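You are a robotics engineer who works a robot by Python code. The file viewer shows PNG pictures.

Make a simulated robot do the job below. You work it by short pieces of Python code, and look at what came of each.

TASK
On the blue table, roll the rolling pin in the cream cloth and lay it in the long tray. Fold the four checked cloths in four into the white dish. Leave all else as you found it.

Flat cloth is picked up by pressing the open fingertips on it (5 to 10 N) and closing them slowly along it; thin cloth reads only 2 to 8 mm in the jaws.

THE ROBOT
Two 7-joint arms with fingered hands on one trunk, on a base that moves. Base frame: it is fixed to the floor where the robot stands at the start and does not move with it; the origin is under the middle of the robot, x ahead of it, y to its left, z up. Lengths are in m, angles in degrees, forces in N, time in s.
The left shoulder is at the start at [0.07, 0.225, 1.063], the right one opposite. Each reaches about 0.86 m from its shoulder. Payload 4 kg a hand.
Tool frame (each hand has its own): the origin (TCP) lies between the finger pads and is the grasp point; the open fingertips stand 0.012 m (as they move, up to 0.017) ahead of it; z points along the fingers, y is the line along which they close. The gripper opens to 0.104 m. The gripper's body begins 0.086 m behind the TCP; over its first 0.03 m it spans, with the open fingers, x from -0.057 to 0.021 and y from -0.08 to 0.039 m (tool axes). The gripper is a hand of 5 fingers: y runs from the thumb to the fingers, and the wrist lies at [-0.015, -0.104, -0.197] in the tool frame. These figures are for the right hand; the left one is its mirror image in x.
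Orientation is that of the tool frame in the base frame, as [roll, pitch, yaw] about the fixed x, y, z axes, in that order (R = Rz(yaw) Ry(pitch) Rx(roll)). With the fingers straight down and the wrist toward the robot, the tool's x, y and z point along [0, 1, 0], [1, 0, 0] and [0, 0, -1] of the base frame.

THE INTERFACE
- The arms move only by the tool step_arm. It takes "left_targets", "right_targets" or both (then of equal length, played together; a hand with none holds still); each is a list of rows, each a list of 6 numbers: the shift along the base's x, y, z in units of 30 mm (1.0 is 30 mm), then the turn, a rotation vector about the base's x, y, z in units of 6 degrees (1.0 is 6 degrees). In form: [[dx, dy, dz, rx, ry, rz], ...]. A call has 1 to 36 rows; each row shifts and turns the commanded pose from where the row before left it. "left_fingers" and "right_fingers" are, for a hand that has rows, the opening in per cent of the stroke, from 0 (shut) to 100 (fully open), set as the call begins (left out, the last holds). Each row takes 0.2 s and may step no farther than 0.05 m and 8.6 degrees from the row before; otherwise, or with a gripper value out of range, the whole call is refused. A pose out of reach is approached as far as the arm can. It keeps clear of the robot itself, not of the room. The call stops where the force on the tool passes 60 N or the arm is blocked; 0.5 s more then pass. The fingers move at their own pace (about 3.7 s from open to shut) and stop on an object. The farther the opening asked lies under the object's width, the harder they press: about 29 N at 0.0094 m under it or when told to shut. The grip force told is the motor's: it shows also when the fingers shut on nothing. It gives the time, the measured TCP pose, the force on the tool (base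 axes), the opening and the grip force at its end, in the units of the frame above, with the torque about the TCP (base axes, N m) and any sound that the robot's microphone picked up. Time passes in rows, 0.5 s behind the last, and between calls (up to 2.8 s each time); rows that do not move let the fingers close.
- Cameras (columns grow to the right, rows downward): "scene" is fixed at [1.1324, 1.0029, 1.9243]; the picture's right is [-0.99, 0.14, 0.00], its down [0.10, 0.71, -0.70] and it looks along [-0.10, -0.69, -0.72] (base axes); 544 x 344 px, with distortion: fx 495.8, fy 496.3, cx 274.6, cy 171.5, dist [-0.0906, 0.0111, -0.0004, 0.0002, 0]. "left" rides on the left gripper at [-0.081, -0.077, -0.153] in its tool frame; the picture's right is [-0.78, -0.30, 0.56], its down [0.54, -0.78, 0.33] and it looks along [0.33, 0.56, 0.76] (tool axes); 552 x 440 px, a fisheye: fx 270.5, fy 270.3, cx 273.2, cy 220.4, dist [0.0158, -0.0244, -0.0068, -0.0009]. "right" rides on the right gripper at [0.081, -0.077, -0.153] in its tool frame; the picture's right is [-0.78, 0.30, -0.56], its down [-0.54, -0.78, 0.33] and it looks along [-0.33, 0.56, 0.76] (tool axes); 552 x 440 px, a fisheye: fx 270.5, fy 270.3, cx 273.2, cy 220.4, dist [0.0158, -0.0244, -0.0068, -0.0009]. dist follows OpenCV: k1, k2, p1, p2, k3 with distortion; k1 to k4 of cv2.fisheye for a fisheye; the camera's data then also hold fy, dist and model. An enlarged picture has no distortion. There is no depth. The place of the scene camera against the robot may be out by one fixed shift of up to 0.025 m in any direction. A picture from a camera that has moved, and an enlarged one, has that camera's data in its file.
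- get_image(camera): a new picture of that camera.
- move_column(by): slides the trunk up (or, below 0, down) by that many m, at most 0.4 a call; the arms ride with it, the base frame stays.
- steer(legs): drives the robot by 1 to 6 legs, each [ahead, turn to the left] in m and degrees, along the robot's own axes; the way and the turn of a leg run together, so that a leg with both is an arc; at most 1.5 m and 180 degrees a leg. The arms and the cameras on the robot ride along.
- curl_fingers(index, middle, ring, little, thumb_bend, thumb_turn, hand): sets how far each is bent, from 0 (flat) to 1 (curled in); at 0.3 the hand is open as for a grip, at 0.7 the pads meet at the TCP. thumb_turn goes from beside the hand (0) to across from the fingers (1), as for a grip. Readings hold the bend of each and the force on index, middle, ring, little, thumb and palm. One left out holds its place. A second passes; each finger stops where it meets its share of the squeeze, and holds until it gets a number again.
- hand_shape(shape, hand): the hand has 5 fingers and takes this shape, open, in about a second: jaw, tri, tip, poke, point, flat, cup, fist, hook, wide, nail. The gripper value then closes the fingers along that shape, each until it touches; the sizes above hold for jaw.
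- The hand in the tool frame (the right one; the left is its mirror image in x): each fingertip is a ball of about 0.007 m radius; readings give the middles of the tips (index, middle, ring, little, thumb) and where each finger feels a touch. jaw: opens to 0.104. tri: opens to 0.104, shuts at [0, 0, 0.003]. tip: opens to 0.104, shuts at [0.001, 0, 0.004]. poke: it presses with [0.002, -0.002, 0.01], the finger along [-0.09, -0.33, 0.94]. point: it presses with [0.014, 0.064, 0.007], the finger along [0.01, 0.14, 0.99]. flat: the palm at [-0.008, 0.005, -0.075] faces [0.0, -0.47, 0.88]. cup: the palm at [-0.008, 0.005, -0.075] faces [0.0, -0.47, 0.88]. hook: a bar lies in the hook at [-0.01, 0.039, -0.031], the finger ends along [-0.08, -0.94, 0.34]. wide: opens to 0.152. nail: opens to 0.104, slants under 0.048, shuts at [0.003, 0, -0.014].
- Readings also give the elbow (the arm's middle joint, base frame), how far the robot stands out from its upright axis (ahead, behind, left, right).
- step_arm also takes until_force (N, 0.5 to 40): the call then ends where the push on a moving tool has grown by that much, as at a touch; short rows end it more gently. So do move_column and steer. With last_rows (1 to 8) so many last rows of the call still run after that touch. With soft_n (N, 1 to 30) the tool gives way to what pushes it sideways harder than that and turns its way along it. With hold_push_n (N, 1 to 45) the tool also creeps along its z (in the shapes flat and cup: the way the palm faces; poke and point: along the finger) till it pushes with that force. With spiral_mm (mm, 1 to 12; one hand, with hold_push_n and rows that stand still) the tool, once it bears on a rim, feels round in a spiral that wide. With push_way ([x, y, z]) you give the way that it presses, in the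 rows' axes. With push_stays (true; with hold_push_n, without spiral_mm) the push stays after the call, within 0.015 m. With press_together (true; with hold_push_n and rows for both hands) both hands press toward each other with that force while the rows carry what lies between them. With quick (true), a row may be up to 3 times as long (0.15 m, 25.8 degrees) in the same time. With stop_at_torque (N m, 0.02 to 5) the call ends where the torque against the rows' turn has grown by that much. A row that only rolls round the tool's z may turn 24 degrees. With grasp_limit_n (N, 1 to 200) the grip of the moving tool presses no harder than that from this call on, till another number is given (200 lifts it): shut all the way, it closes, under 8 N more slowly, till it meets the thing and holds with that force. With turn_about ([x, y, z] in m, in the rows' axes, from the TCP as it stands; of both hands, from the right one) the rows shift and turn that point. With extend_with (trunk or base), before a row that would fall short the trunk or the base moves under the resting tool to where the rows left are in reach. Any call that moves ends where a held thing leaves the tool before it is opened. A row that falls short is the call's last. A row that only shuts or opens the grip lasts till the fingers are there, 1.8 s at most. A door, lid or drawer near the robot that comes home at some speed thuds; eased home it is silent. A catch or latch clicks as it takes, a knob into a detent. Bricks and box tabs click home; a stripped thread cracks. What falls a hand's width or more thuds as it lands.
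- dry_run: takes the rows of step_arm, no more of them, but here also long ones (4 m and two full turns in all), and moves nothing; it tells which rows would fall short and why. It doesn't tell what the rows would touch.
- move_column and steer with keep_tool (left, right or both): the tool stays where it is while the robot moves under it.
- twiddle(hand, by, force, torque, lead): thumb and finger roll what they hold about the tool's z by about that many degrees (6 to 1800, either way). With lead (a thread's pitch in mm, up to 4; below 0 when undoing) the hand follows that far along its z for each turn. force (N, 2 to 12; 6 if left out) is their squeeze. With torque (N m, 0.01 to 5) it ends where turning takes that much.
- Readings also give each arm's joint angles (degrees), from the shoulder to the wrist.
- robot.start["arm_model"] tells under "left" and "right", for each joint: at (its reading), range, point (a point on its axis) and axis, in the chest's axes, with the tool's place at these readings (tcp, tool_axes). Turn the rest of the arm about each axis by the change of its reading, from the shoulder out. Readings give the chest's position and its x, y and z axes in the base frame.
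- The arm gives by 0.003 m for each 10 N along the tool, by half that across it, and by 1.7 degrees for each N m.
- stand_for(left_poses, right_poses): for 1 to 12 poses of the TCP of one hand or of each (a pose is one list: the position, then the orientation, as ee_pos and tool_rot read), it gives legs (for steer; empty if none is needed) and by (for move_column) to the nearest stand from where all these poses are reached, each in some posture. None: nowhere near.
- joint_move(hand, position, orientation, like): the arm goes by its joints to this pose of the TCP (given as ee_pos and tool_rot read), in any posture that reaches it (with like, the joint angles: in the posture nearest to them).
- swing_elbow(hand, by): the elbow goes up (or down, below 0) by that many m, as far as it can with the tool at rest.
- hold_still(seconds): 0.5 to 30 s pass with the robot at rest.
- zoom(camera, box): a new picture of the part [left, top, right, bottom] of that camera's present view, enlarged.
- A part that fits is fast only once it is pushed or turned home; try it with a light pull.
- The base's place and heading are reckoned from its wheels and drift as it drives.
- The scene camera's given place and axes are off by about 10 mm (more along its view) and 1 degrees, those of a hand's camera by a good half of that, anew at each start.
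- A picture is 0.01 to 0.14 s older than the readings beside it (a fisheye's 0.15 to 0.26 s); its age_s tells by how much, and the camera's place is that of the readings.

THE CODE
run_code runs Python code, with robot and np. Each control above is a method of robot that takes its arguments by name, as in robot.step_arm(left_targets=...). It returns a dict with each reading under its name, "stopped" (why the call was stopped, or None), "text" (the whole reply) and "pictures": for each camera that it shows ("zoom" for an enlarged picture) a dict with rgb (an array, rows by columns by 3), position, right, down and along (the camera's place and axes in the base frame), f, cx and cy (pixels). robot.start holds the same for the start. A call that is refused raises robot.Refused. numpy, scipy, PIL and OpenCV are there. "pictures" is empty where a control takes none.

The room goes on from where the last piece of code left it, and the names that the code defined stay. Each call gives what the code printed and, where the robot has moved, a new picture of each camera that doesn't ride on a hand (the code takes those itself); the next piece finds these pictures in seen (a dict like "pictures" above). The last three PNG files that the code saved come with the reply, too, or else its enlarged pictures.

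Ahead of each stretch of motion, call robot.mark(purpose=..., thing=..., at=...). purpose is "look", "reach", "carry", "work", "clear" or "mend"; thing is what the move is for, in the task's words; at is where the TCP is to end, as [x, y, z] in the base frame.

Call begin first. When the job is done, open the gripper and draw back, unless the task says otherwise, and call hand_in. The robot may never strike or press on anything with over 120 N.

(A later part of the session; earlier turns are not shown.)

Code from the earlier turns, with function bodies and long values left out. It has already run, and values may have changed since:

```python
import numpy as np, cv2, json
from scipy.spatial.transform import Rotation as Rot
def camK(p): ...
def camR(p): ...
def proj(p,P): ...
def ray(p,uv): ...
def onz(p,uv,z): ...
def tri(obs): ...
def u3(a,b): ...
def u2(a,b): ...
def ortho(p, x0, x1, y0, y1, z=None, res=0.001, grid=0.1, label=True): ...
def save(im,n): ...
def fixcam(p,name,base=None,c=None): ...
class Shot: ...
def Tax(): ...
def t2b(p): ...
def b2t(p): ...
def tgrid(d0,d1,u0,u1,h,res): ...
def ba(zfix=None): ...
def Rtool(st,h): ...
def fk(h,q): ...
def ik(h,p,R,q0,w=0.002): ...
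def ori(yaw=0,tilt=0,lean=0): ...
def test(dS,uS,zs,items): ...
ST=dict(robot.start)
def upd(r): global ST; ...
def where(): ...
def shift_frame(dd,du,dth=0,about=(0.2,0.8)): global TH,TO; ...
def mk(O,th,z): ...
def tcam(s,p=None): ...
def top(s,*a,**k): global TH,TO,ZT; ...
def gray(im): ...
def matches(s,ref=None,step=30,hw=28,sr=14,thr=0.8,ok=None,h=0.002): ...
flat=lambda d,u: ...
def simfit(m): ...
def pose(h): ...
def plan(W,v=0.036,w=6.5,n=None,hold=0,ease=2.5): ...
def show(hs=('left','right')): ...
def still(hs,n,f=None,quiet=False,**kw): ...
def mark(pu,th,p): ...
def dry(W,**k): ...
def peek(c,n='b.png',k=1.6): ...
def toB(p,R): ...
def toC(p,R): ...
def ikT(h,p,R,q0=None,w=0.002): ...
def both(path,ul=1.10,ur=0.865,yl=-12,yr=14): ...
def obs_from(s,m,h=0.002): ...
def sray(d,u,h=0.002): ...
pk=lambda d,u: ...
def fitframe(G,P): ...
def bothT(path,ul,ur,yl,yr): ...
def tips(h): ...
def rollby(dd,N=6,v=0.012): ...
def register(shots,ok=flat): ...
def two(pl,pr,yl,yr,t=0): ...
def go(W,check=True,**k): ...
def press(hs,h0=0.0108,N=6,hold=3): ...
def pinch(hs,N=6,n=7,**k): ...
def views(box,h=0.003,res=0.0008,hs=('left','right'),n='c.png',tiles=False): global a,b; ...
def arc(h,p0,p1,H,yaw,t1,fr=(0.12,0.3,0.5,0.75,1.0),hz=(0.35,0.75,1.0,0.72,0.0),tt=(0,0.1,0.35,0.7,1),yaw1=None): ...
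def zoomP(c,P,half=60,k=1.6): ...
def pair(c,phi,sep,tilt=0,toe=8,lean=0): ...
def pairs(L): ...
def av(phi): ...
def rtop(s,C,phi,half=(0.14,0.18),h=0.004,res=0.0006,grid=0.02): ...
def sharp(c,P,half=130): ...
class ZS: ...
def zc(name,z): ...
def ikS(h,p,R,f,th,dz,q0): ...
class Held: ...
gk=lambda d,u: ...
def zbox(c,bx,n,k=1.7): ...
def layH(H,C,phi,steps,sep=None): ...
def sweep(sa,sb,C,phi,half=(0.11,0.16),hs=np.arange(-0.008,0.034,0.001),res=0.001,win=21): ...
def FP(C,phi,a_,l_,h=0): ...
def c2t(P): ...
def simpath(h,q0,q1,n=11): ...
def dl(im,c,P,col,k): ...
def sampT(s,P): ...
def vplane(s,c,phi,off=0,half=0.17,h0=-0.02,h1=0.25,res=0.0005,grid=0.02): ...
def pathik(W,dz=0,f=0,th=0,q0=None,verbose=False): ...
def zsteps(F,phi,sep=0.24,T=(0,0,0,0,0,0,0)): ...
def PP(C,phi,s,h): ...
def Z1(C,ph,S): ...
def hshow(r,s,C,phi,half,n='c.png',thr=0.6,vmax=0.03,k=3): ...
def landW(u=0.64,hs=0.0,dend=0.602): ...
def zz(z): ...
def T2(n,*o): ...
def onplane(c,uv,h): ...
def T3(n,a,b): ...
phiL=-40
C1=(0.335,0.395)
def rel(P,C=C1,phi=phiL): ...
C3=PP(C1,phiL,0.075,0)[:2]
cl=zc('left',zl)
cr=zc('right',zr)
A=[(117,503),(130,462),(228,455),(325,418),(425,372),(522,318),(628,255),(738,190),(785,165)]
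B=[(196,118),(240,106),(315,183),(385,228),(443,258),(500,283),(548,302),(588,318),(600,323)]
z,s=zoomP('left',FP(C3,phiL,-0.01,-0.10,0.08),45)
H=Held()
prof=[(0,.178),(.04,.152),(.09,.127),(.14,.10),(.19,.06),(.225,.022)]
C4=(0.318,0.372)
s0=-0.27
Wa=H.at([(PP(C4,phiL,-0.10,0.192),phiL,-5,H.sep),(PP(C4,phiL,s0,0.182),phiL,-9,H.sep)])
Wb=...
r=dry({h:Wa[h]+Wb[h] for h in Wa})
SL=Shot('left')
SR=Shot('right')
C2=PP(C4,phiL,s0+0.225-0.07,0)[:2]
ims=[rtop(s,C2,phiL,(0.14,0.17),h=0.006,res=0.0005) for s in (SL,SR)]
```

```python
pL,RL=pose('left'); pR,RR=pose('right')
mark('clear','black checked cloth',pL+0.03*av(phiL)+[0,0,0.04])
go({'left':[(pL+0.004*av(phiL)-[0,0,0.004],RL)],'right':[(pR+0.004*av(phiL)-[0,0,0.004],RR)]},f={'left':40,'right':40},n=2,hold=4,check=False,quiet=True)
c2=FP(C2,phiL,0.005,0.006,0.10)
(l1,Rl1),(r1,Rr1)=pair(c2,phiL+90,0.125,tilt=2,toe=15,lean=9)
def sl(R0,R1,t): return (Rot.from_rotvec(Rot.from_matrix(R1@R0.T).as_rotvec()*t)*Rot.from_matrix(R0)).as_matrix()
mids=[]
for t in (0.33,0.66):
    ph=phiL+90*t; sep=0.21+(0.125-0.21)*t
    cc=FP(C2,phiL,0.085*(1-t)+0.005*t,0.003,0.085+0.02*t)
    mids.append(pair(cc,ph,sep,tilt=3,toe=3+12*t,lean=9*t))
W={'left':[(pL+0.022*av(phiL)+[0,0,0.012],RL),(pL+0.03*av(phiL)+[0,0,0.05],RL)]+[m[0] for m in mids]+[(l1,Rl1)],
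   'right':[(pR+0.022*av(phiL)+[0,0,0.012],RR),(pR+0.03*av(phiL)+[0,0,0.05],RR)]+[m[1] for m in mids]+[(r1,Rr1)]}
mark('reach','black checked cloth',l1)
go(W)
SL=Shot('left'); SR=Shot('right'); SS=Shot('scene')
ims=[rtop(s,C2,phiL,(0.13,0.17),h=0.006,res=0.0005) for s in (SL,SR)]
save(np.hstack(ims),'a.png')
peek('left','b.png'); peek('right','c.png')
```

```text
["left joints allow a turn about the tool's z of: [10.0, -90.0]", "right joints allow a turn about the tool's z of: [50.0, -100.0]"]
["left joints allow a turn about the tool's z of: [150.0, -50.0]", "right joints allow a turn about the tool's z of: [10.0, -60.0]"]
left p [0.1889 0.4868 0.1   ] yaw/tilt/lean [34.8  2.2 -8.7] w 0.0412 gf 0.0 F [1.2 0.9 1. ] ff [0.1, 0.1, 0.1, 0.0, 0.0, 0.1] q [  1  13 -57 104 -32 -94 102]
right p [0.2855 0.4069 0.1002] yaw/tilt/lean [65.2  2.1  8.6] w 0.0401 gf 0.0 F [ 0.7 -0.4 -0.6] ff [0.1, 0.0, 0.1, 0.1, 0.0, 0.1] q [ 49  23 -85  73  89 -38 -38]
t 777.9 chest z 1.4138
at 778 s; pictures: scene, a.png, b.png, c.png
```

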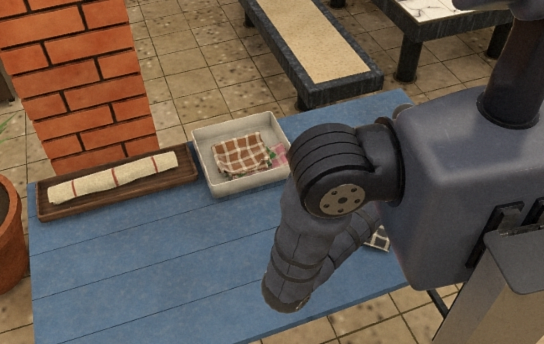

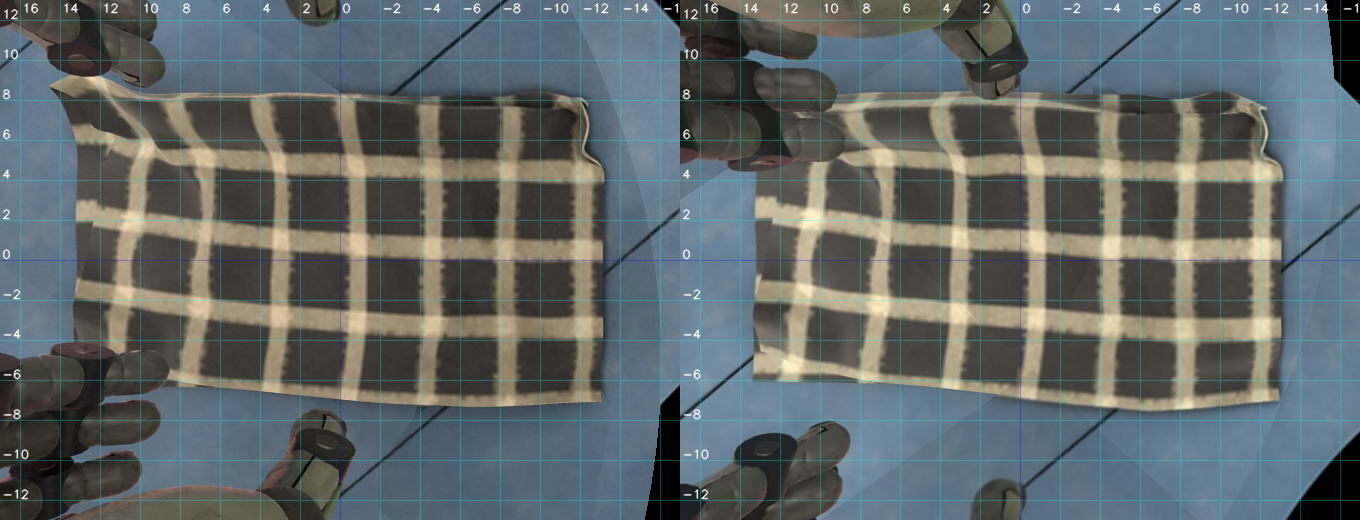

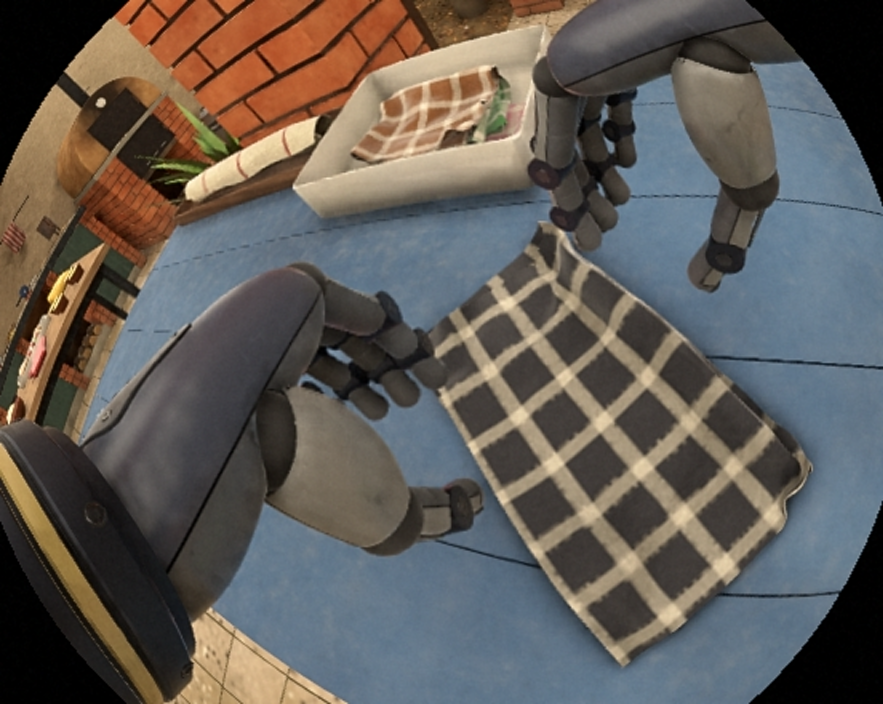

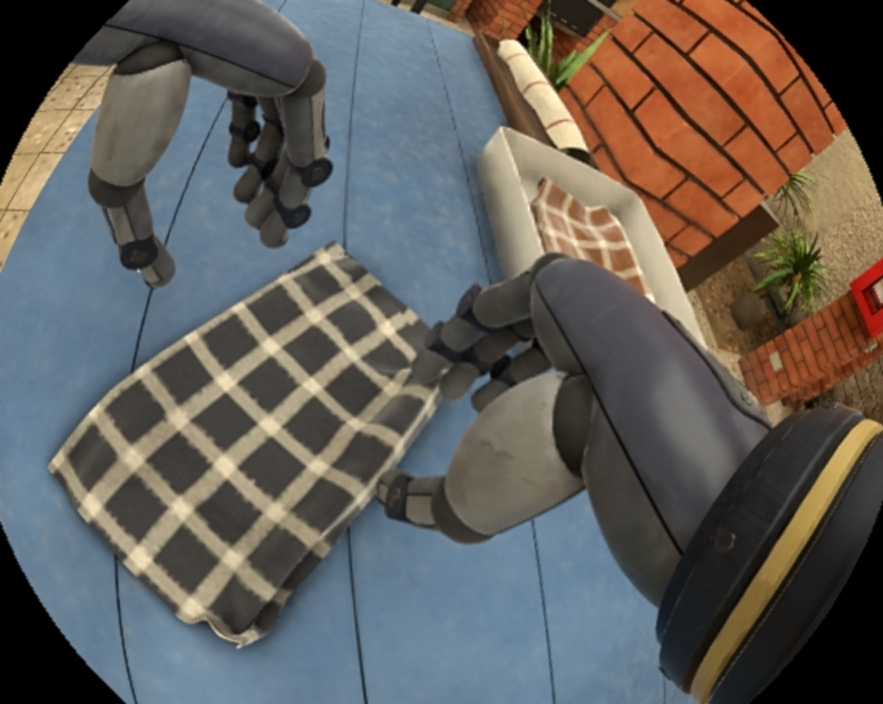

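```python
half=(0.10,0.16)
r=sweep(SL,SR,C2,phiL,half=half,hs=np.arange(-0.004,0.04,0.001),res=0.0008,win=25)
hshow(r,SL,C2,phiL,half,'c.png',vmax=0.025,k=2)
z,s=zoomP('left',FP(C2,phiL,0.0,-0.115,0.005),85); save(cv2.resize(z['rgb'],None,fx=1.6,fy=1.6),'a.png')
z,s=zoomP('right',FP(C2,phiL,0.0,-0.105,0.005),85); save(cv2.resize(z['rgb'],None,fx=1.6,fy=1.6),'b.png')
```

```text
at 778 s; pictures: c.png, a.png, b.png
```

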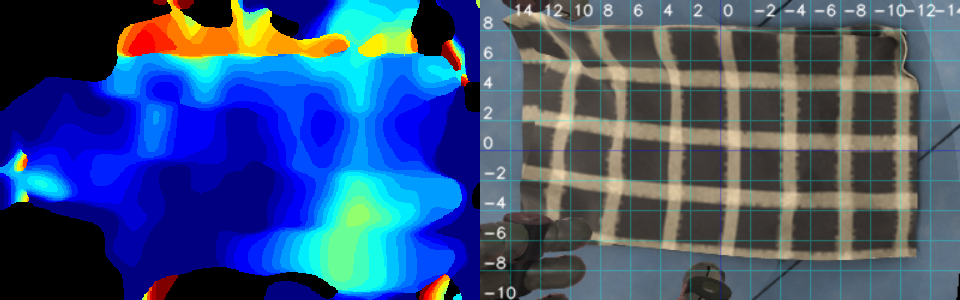

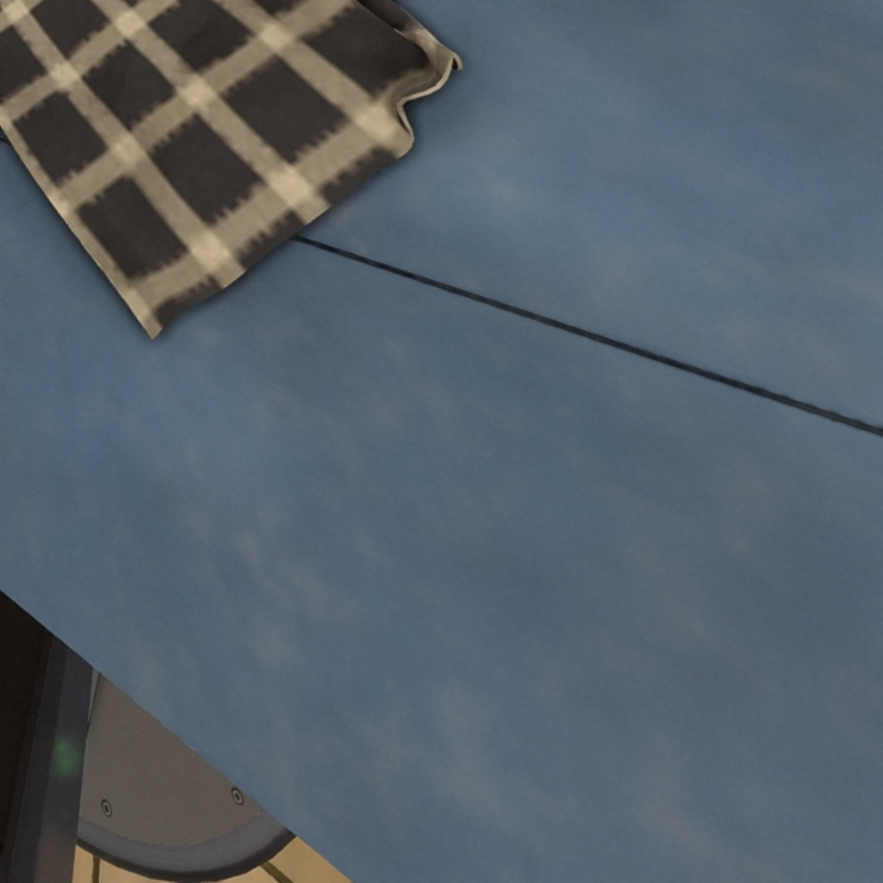

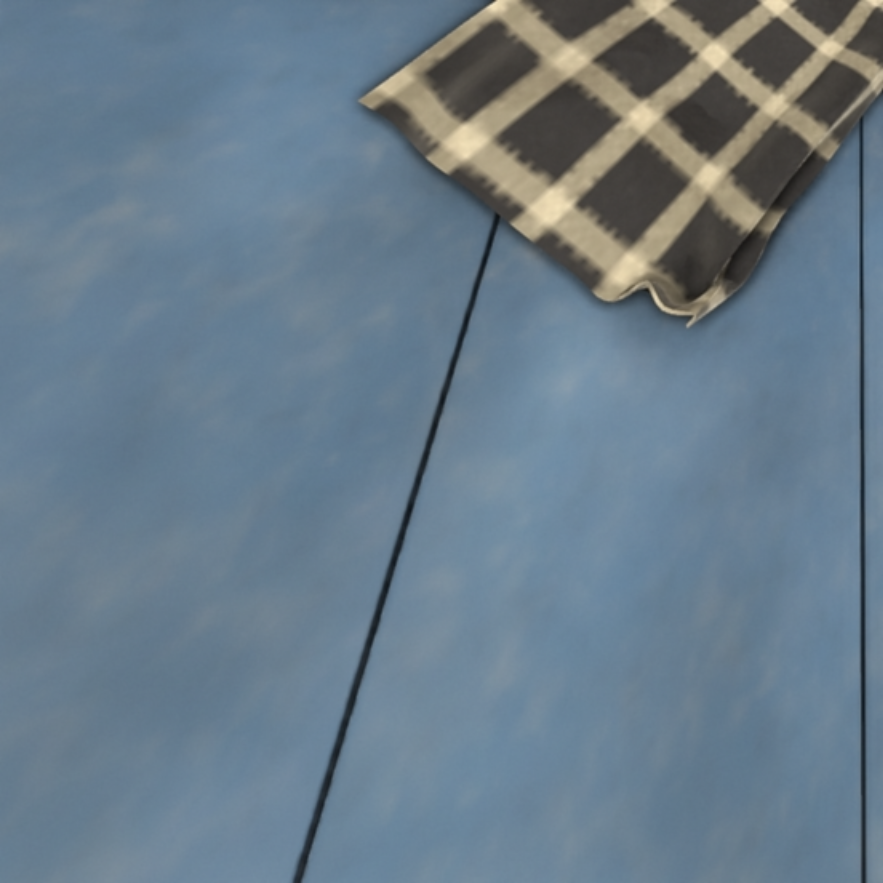

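```python
c2=FP(C2,phiL,0.011,0.002,0.0)
def p2(h,sep=0.097):
    (l,Rl_),(r_,Rr_)=pair(c2+[0,0,h],phiL+90,sep,tilt=2.5,toe=15,lean=9)
    return (l,ori(phiL+90-15,2.9,-9)),(r_,Rr_)
a1,a2=p2(0.05,0.10),p2(0.019)
W={'left':[a1[0],a2[0]],'right':[a1[1],a2[1]]}
mark('reach','black checked cloth',a2[0][0])
go(W,f={'left':54,'right':54},n=7,quiet=True)
press(['left','right'],0.012,7)
for h in ('left','right'): print([rel(t,C2).tolist() for t in tips(h)[[0,1,2,4]]])
z,s=zoomP('left',pose('left')[0],110); save(cv2.resize(z['rgb'],None,fx=1.4,fy=1.4),'a.png')
z,s=zoomP('right',pose('right')[0],110); save(cv2.resize(z['rgb'],None,fx=1.4,fy=1.4),'b.png')
```

```text
["left joints allow a turn about the tool's z of: [360.0, -40.0]", "right joints allow a turn about the tool's z of: [10.0, -30.0]"]
["left joints allow a turn about the tool's z of: [360.0, -40.0]", "right joints allow a turn about the tool's z of: [10.0, -30.0]"]
left p [0.2024 0.4709 0.014 ] yaw/tilt/lean [34.9  2.5 -9.6] w 0.054 gf 0.0 F [0.7 0.4 7.7] ff [0.0, 0.1, 0.1, 0.0, 0.0, 0.0] q [  4   8 -58  83 -34 -80 112]
right p [0.2761 0.4095 0.0124] yaw/tilt/lean [65.1  2.4  9.2] w 0.0562 gf 0.0 F [ 1.4 -0.4  6.7] ff [0.0, 0.0, 0.2, 0.1, 0.1, 0.1] q [ 40  14 -80  52  98 -36 -60]
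t 781.2 chest z 1.414
[[-0.022, 0.033, 0.013], [-0.038, 0.038, 0.01], [-0.054, 0.043, 0.011], [-0.046, -0.032, 0.01]]
[[0.043, 0.034, 0.011], [0.059, 0.039, 0.008], [0.076, 0.042, 0.009], [0.068, -0.033, 0.008]]
at 781 s; pictures: scene, a.png, b.png
```

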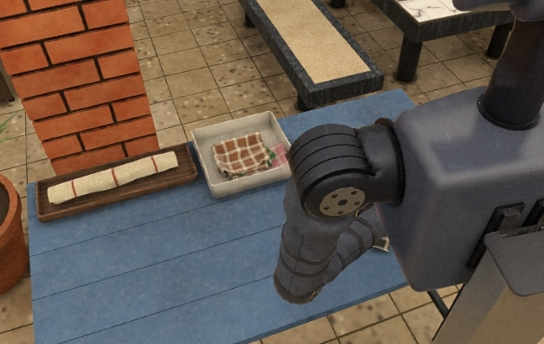

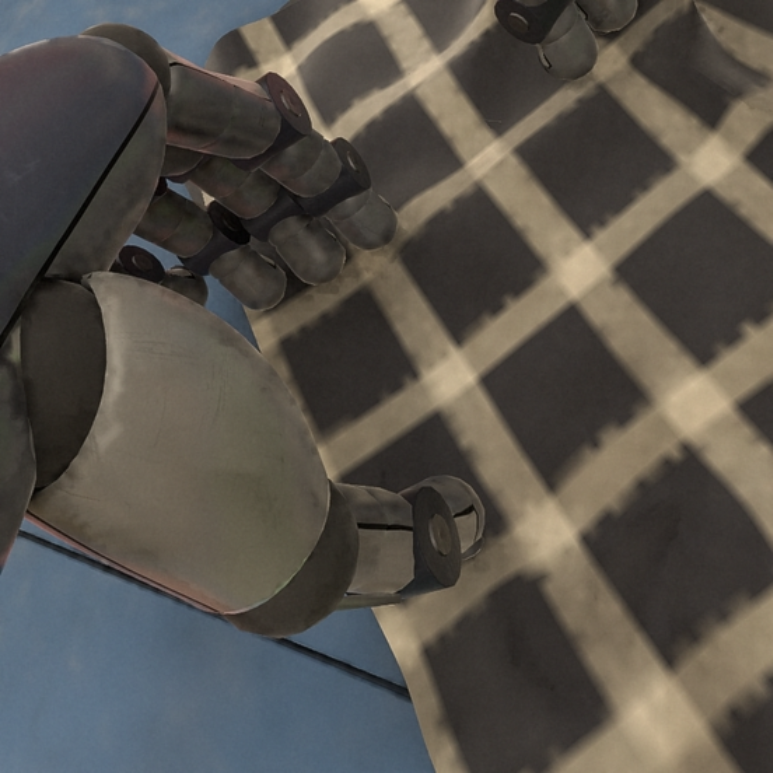

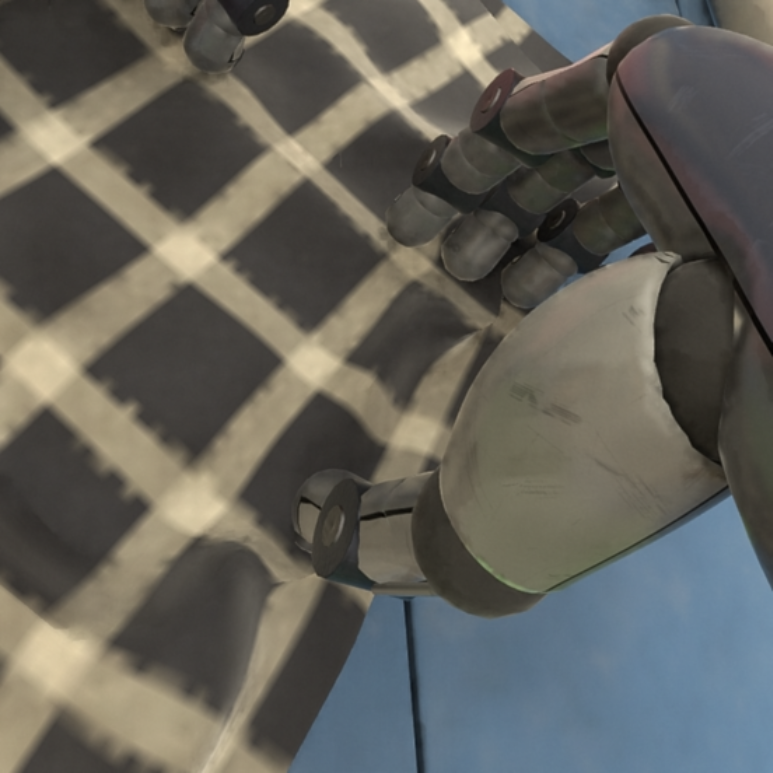

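```python
mark('work','black checked cloth',pose('left')[0])
pinch(['left','right'],7,12)
z,s=zoomP('left',pose('left')[0],110); save(cv2.resize(z['rgb'],None,fx=1.4,fy=1.4),'a.png')
z,s=zoomP('right',pose('right')[0],110); save(cv2.resize(z['rgb'],None,fx=1.4,fy=1.4),'b.png')
SL=Shot('left'); SR=Shot('right')
ims=[rtop(s,C2,phiL,(0.13,0.17),h=0.006,res=0.0005) for s in (SL,SR)]
save(np.hstack(ims),'c.png')
```

```text
["left joints allow a turn about the tool's z of: [360.0, -40.0]", "right joints allow a turn about the tool's z of: [10.0, -30.0]"]
left p [0.2038 0.4704 0.0141] yaw/tilt/lean [34.9  3.  -9.7] w 0.0 gf 28.9 F [ 2.8 -1.1  7.4] ff [0.0, 0.0, 0.0, 0.1, 0.0, 0.1] q [  4   8 -58  82 -34 -80 112]
right p [0.2757 0.4112 0.0121] yaw/tilt/lean [65.1  2.8  9.3] w 0.0 gf 29.3 F [-2.6  0.5  7.2] ff [0.0, 0.1, 0.1, 0.0, 0.0, 0.0] q [ 40  14 -80  52  98 -36 -60]
t 785.9 chest z 1.4139
left [[-0.0054, 0.0039, 0.0054], [0.0095, 0.0029, 0.0034], [0.0281, -0.0001, 0.0016], [-0.0014, -0.0102, 0.0033]]
right [[0.0059, 0.0021, 0.0043], [-0.0112, 0.004, 0.0026], [-0.0275, -0.0013, 0.0002], [0.0006, -0.0113, 0.0027]]
at 786 s; pictures: scene, a.png, b.png, c.png
```

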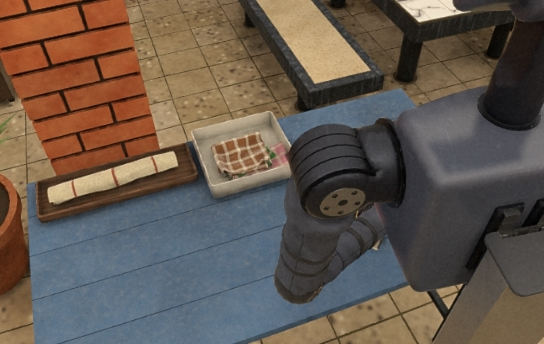

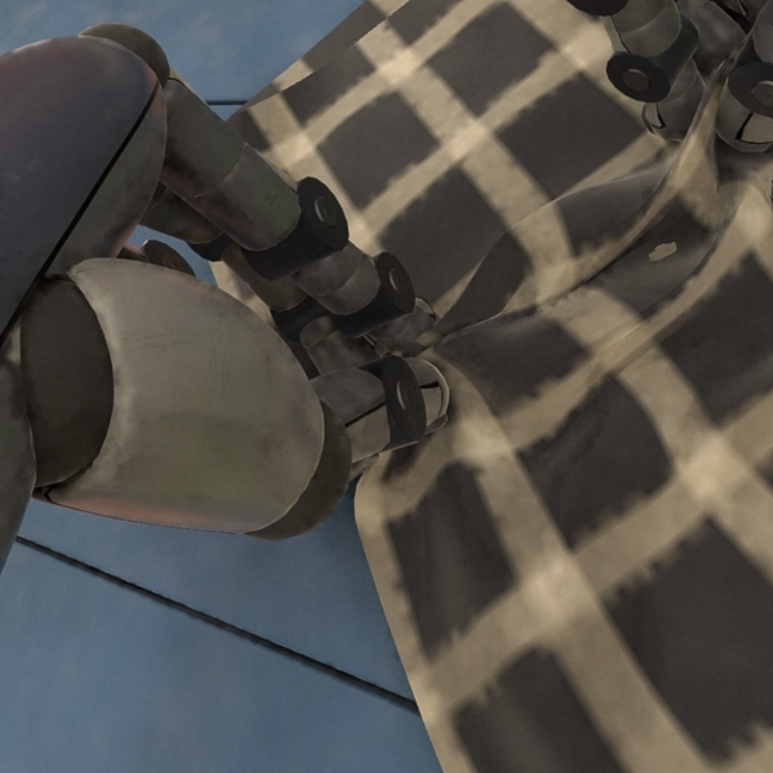

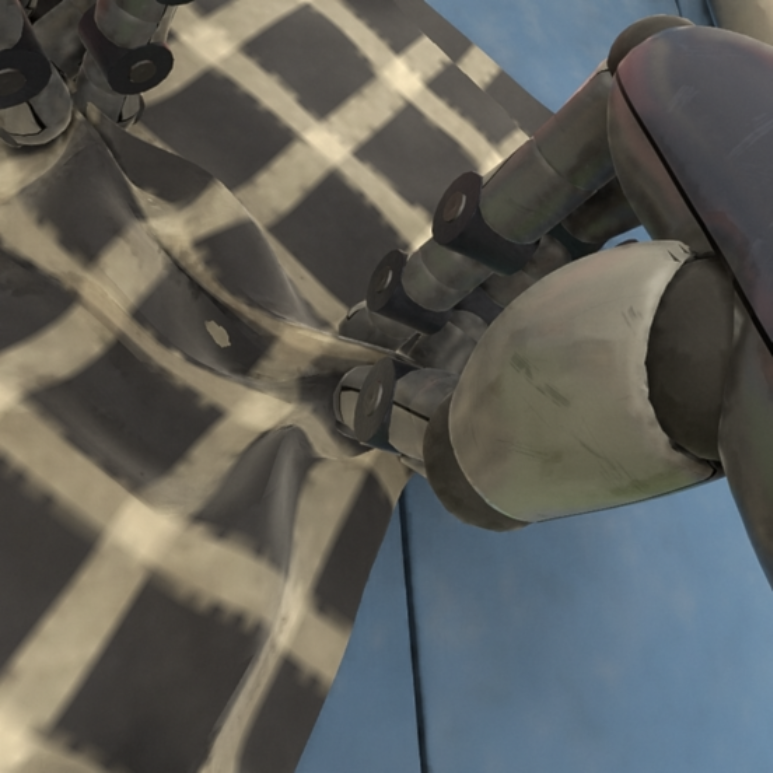

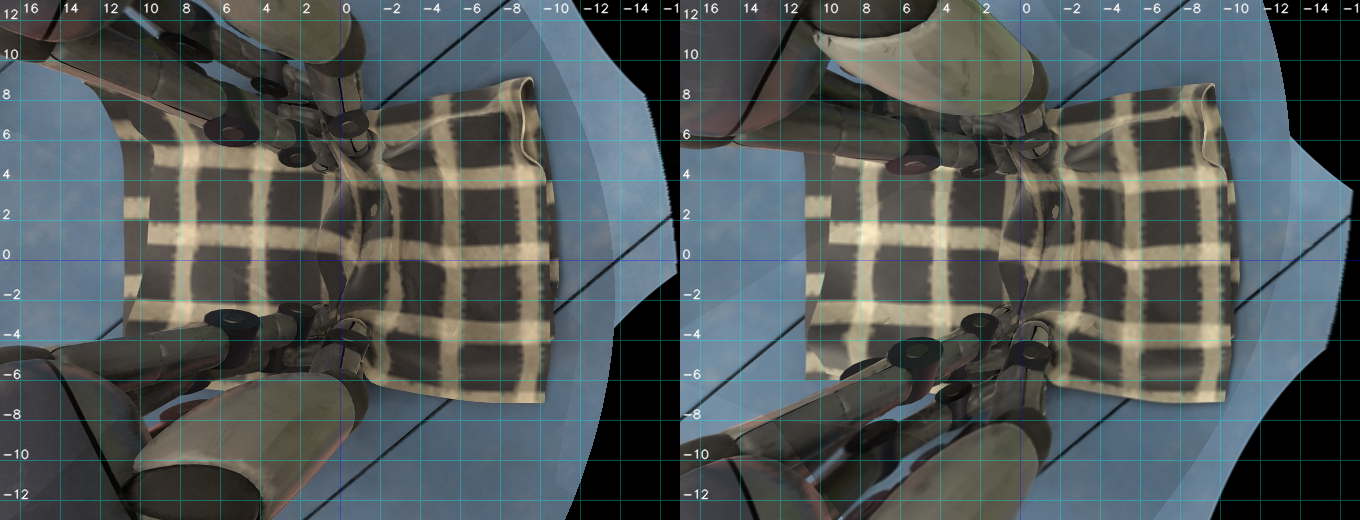

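```python
H=Held(); print(H.c,H.phi,H.sep); c0=H.c.copy()
W=H.at([((c0[0],c0[1],0.05),H.phi,0,H.sep),((c0[0]+0.003,c0[1],0.11),H.phi-3,1,H.sep),((0.27,0.448,0.155),30,2,H.sep),((0.32,0.46,0.175),5,4,H.sep),((0.36,0.468,0.18),-18,5,H.sep)])
mark('work','black checked cloth',W['left'][-1][0])
print(pathik(W))
go(W,v=0.026)
for h in ('left','right'): print(np.array(ST[h+'_fingertips'])[[0,1,2,4]].round(4).tolist())
print(b2t(ST['left_elbow']),b2t(ST['right_elbow']))
peek('left','a.png'); peek('right','b.png'); peek('scene','c.png',2.2)
```

```text
[0.2398 0.4408 0.0131] 50.537234119229 0.09314644383979455
{'left': (np.float64(26.0), 0.0), 'right': (np.float64(39.0), 0.0)}
["left joints allow a turn about the tool's z of: [20.0, -120.0]", "right joints allow a turn about the tool's z of: [60.0, -60.0]"]
left p [0.3736 0.5129 0.1767] yaw/tilt/lean [-33.4   7.5  -7.9] w 0.0 gf 28.7 F [ 0.1 -0.3  0. ] ff [0.1, 0.1, 0.0, 0.1, 0.1, 0.0] q [ 36  42 -63  97  33 -39  36]
right p [0.3458 0.4224 0.1757] yaw/tilt/lean [-3.3  7.4  7.9] w 0.0 gf 28.8 F [ 0.8 -1.   0.4] ff [0.0, 0.1, 0.1, 0.0, 0.0, 0.0] q [ 32  15 -64  93   1 -65  64]
t 789.8 chest z 1.4147
[[-0.0067, 0.004, 0.0046], [0.0116, 0.0026, 0.0033], [0.0286, -0.0001, -0.0007], [-0.0017, -0.0079, 0.0025]]
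[[0.0069, 0.0016, 0.0038], [-0.0112, 0.004, 0.0026], [-0.0275, -0.0013, 0.0002], [0.001, -0.0104, 0.0031]]
[0.1138 0.8694 0.41  ] [0.016  0.1502 0.345 ]
at 790 s; pictures: scene, a.png, b.png, c.png
```

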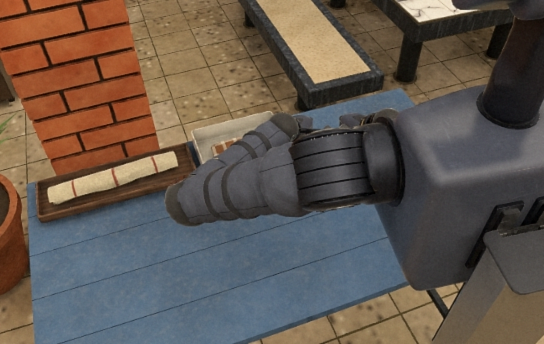

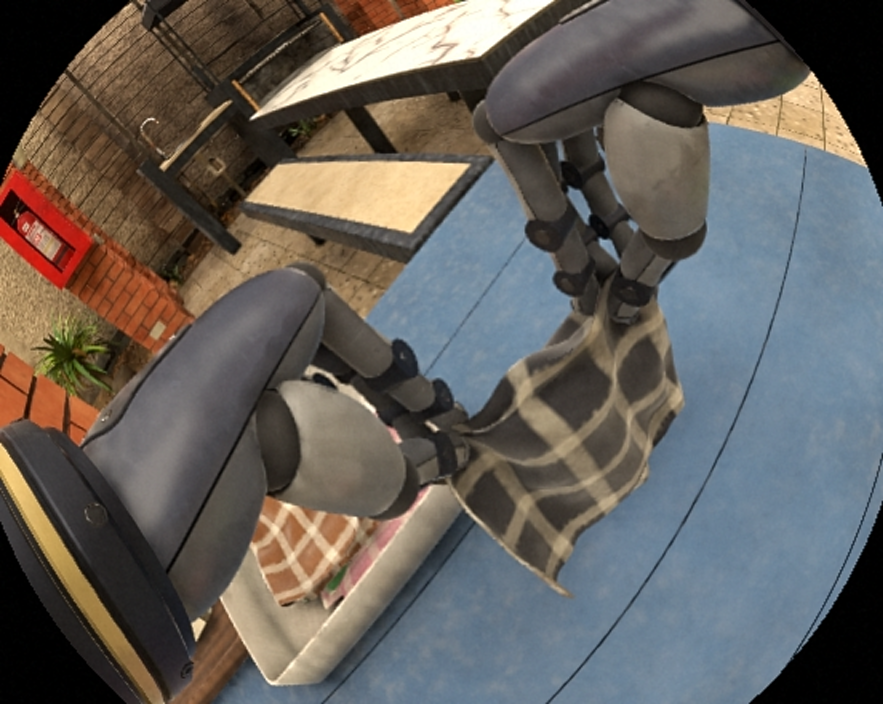

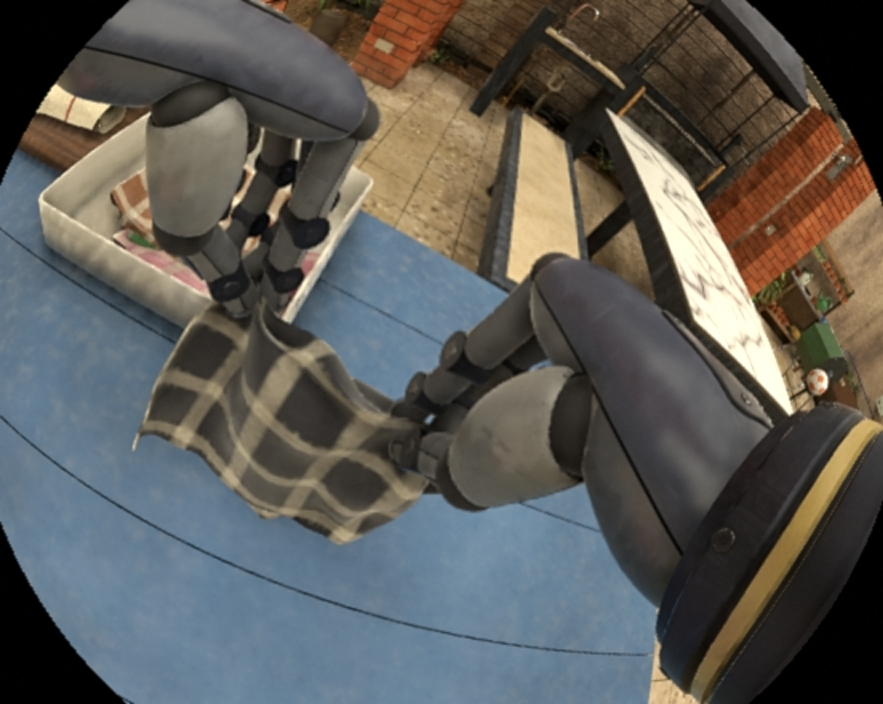

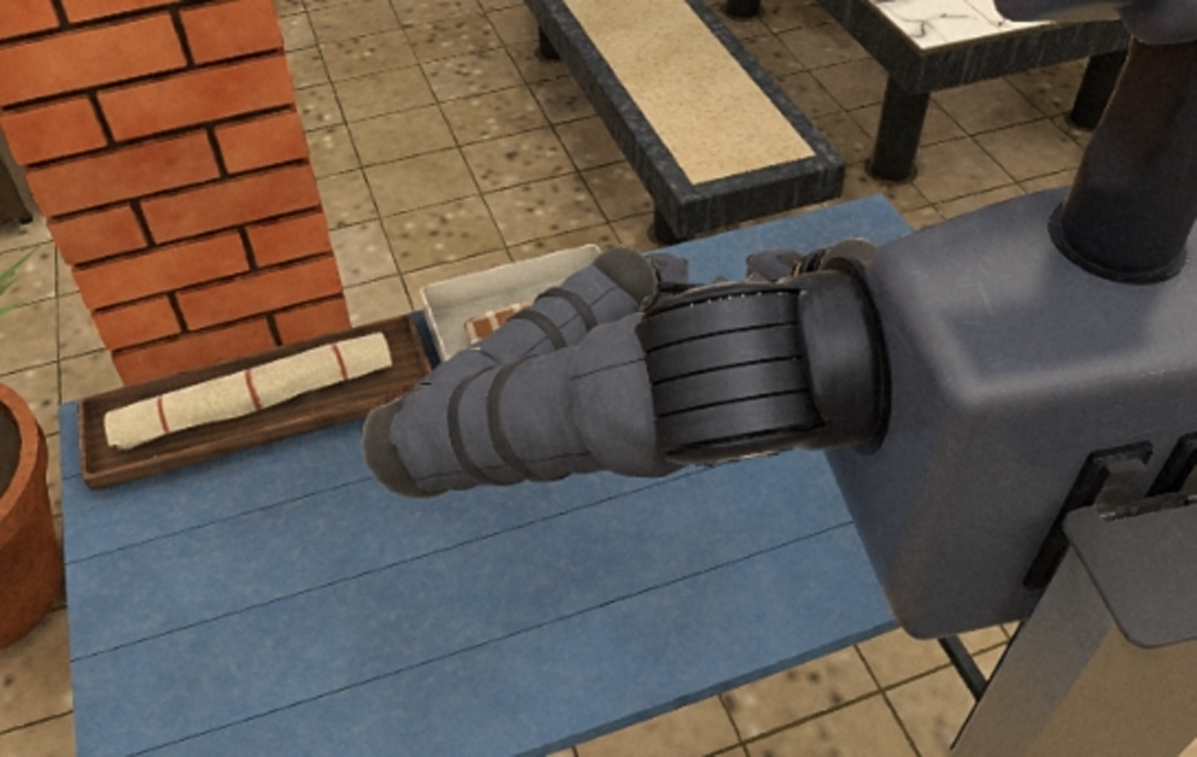

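```python
mark('carry','black checked cloth',(0.34,0.68,0.177))
r=upd(robot.steer(legs=[[0,18]])); print(r['stopped'],where())
r=upd(robot.move_column(by=-0.27,keep_tool='both')); print(r['stopped']); show()
H=Held(); print(H.c,H.phi,H.sep); print(b2t(ST['left_elbow']),b2t(ST['right_elbow']))
SL=Shot('left'); SR=Shot('right'); SS=Shot('scene')
ims=[top(s,0.38,0.72,0.47,0.83,h=0.03,res=0.0007,grid=0.04) for s in (SL,SR,SS)]
save(np.hstack(ims),'a.png')
peek('left','b.png'); peek('right','c.png')
```

```text
None (np.float64(-0.18072790977468328), np.float64(0.4862453842763297), np.float64(8.896245765583217))
None
left p [0.3343 0.6894 0.1778] yaw/tilt/lean [-14.9   7.6  -7.9] w 0.0 gf 29.1 F [ 1.1 -2.1  0.9] ff [0.0, 0.0, 0.0, 0.1, 0.0, 0.0] q [ 61  47 -52 116  58 -72  38]
right p [0.3364 0.5944 0.176 ] yaw/tilt/lean [14.9  7.4  7.9] w 0.0 gf 29.3 F [ 0.4 -0.4 -1.8] ff [0.0, 0.0, 0.0, 0.0, 0.1, 0.0] q [  54    9  -50  112   21 -102   57]
t 796.9 chest z 1.1475
[0.3353 0.6419 0.1769] 1.2202433587245451 0.09498152451924533
[0.0248 0.9764 0.243 ] [0.198  0.2761 0.165 ]
at 797 s; pictures: scene, a.png, b.png, c.png
```

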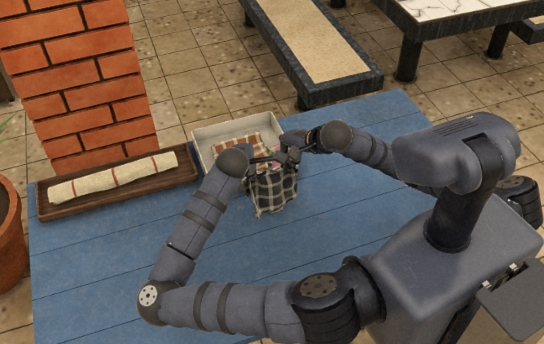

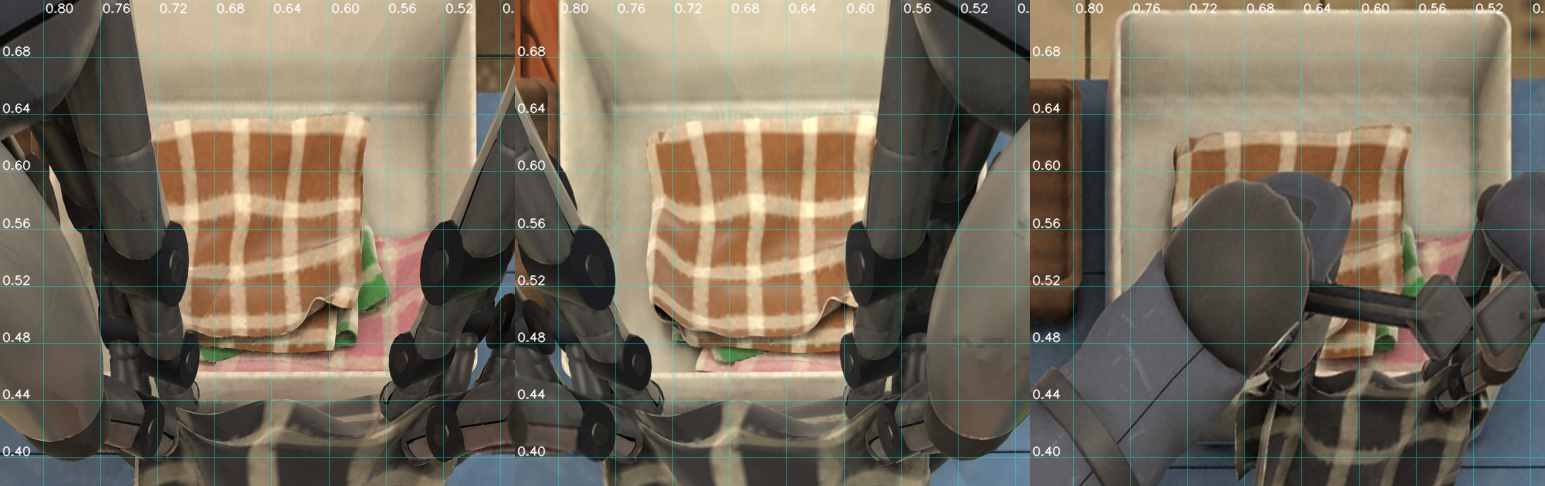

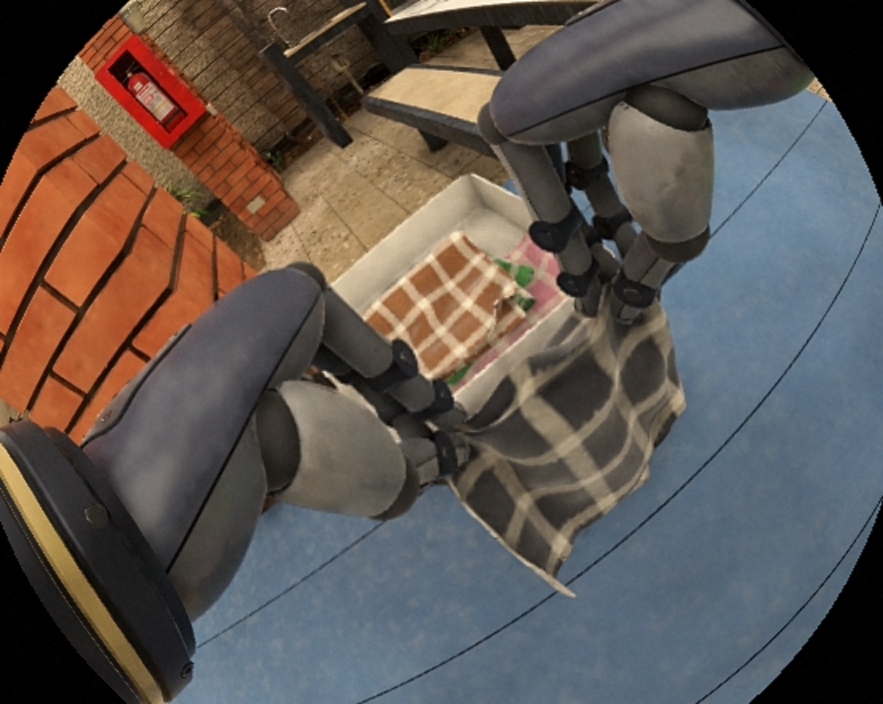

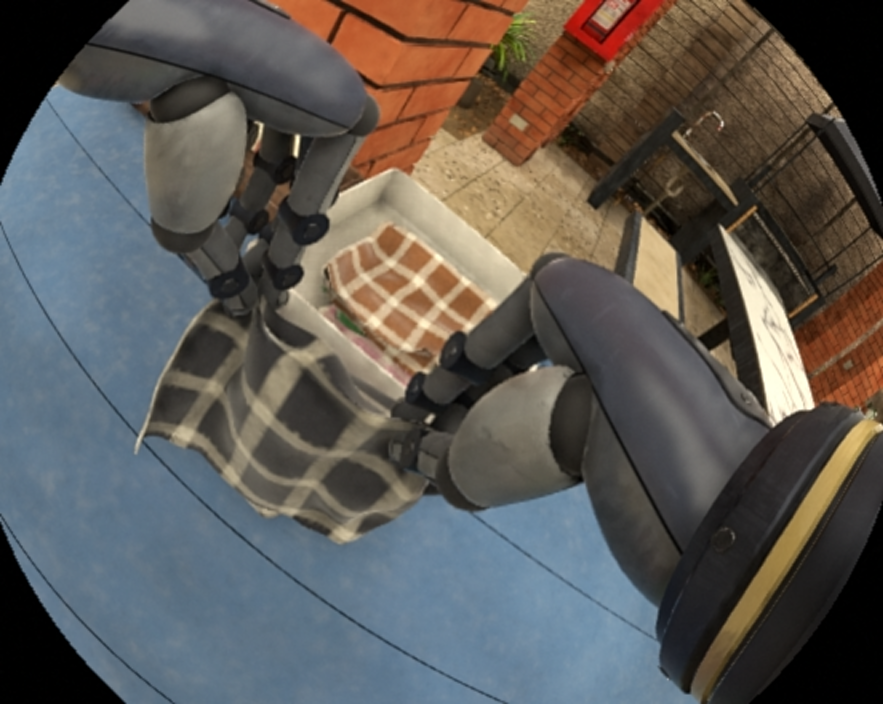

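```python
Cd=(0.555,0.655); half=(0.12,0.14)
r=sweep(SL,SR,Cd,0,half=half,hs=np.arange(0.0,0.07,0.001),res=0.0008,win=25)
hshow(r,SL,Cd,0,half,'c.png',vmax=0.06,k=2)
z,s=zoomP('scene',(0.335,0.645,0.12),50); save(cv2.resize(z['rgb'],None,fx=1.8,fy=1.8),'a.png')
z,s=zoomP('left',(0.335,0.665,0.12),90); save(cv2.resize(z['rgb'],None,fx=1.4,fy=1.4),'b.png')
print(type(r), [getattr(x,'shape',x) for x in r] if isinstance(r,(tuple,list)) else r.shape)
```

```text
<class 'tuple'> [(300, 350), (300, 350)]
at 797 s; pictures: c.png, a.png, b.png
```

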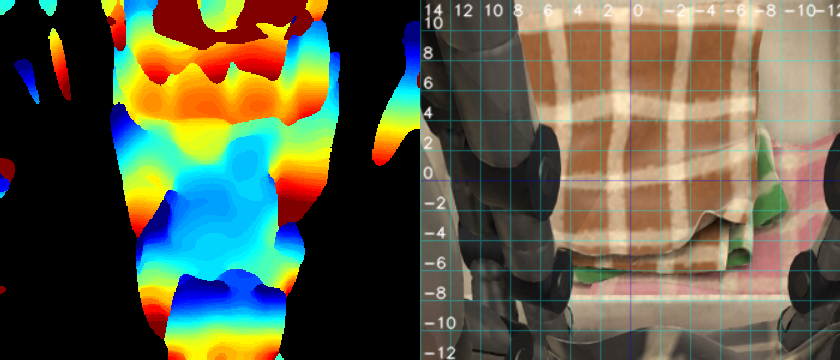

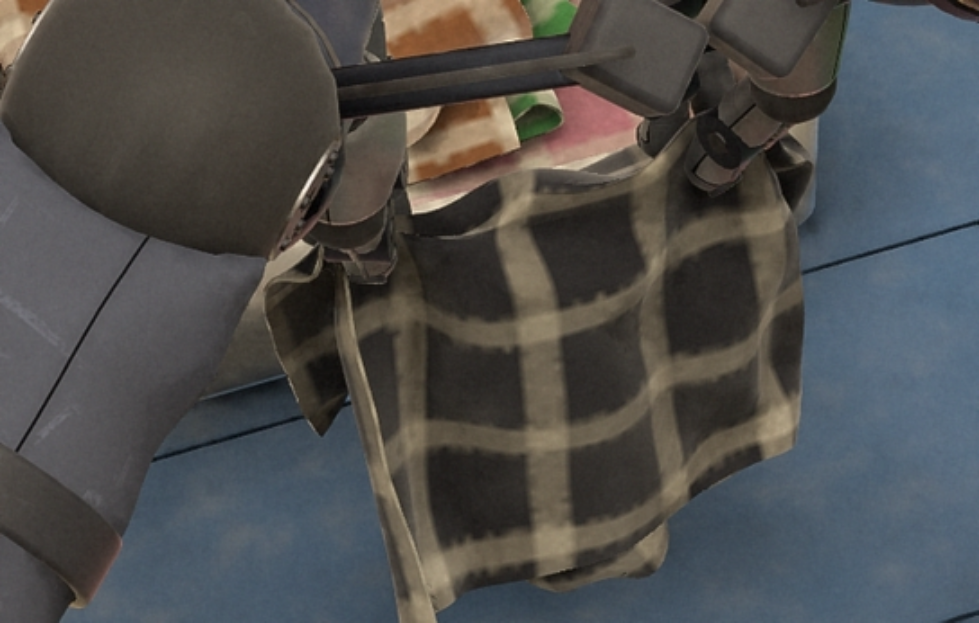

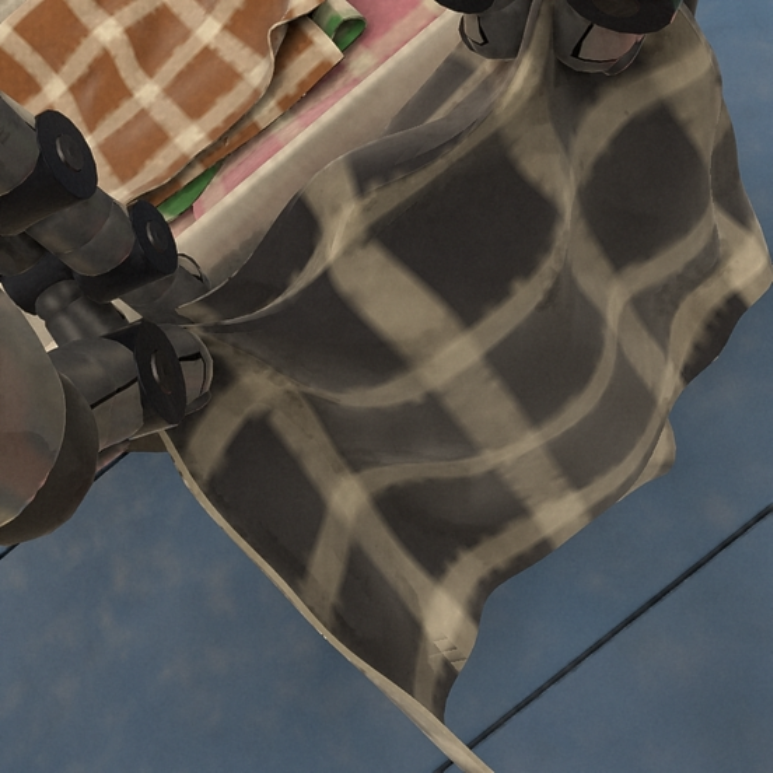

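```python
H=Held()
uL=0.657
pts=[(0.40,.163,1),(0.45,.146,2),(0.505,.124,3),(0.548,.10,4),(0.575,.08,5),(0.593,.061,5)]
W=H.at([((d,H.c[1]+(uL-H.c[1])*min(1,(d-0.335)/0.1),h),0,dt,H.sep) for d,h,dt in pts])
Wx=H.at([((0.625,uL,0.07),0,7,H.sep),((0.62,uL,0.12),0,7,H.sep)])
print(pathik({h:W[h]+Wx[h] for h in W}))
r=dry({h:W[h]+Wx[h] for h in W})
mark('carry','black checked cloth',W['left'][-1][0])
go(W,v=0.022)
SL=Shot('left'); SR=Shot('right'); SS=Shot('scene')
ims=[top(s,0.40,0.70,0.49,0.81,h=0.032,res=0.0006,grid=0.02) for s in (SL,SR,SS)]
save(np.hstack(ims),'a.png')
peek('left','b.png'); peek('right','c.png')
```

```text
{'left': (np.float64(5.0), 0.0116), 'right': (np.float64(17.0), 0.0)}
left hand would fall short: row 7, 8 (row 7: the arm is stretched; short by 0.017 m and 1.0 degrees; another posture of the arm reaches the last pose; with extend_with the robot looks for a place from which the rows are in reach)
["left joints allow a turn about the tool's z of: [0.0, -70.0]", "right joints allow a turn about the tool's z of: [30.0, -30.0]"]
left p [0.5926 0.7042 0.0598] yaw/tilt/lean [-16.5  12.1  -6.3] w 0.0 gf 29.8 F [-0.6 -0.3  1.3] ff [0.1, 0.0, 0.1, 0.1, 0.0, 0.0] q [ 71   8 -52  29  70 -43 -18]
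right p [0.5932 0.6099 0.061 ] yaw/tilt/lean [13.7 12.2  6.8] w 0.0 gf 29.5 F [-0.3 -1.1 -0.2] ff [0.0, 0.1, 0.1, 0.0, 0.0, 0.1] q [ 67  -1 -55  40  26 -48  38]
t 800.8 chest z 1.1443
at 801 s; pictures: scene, a.png, b.png, c.png
```

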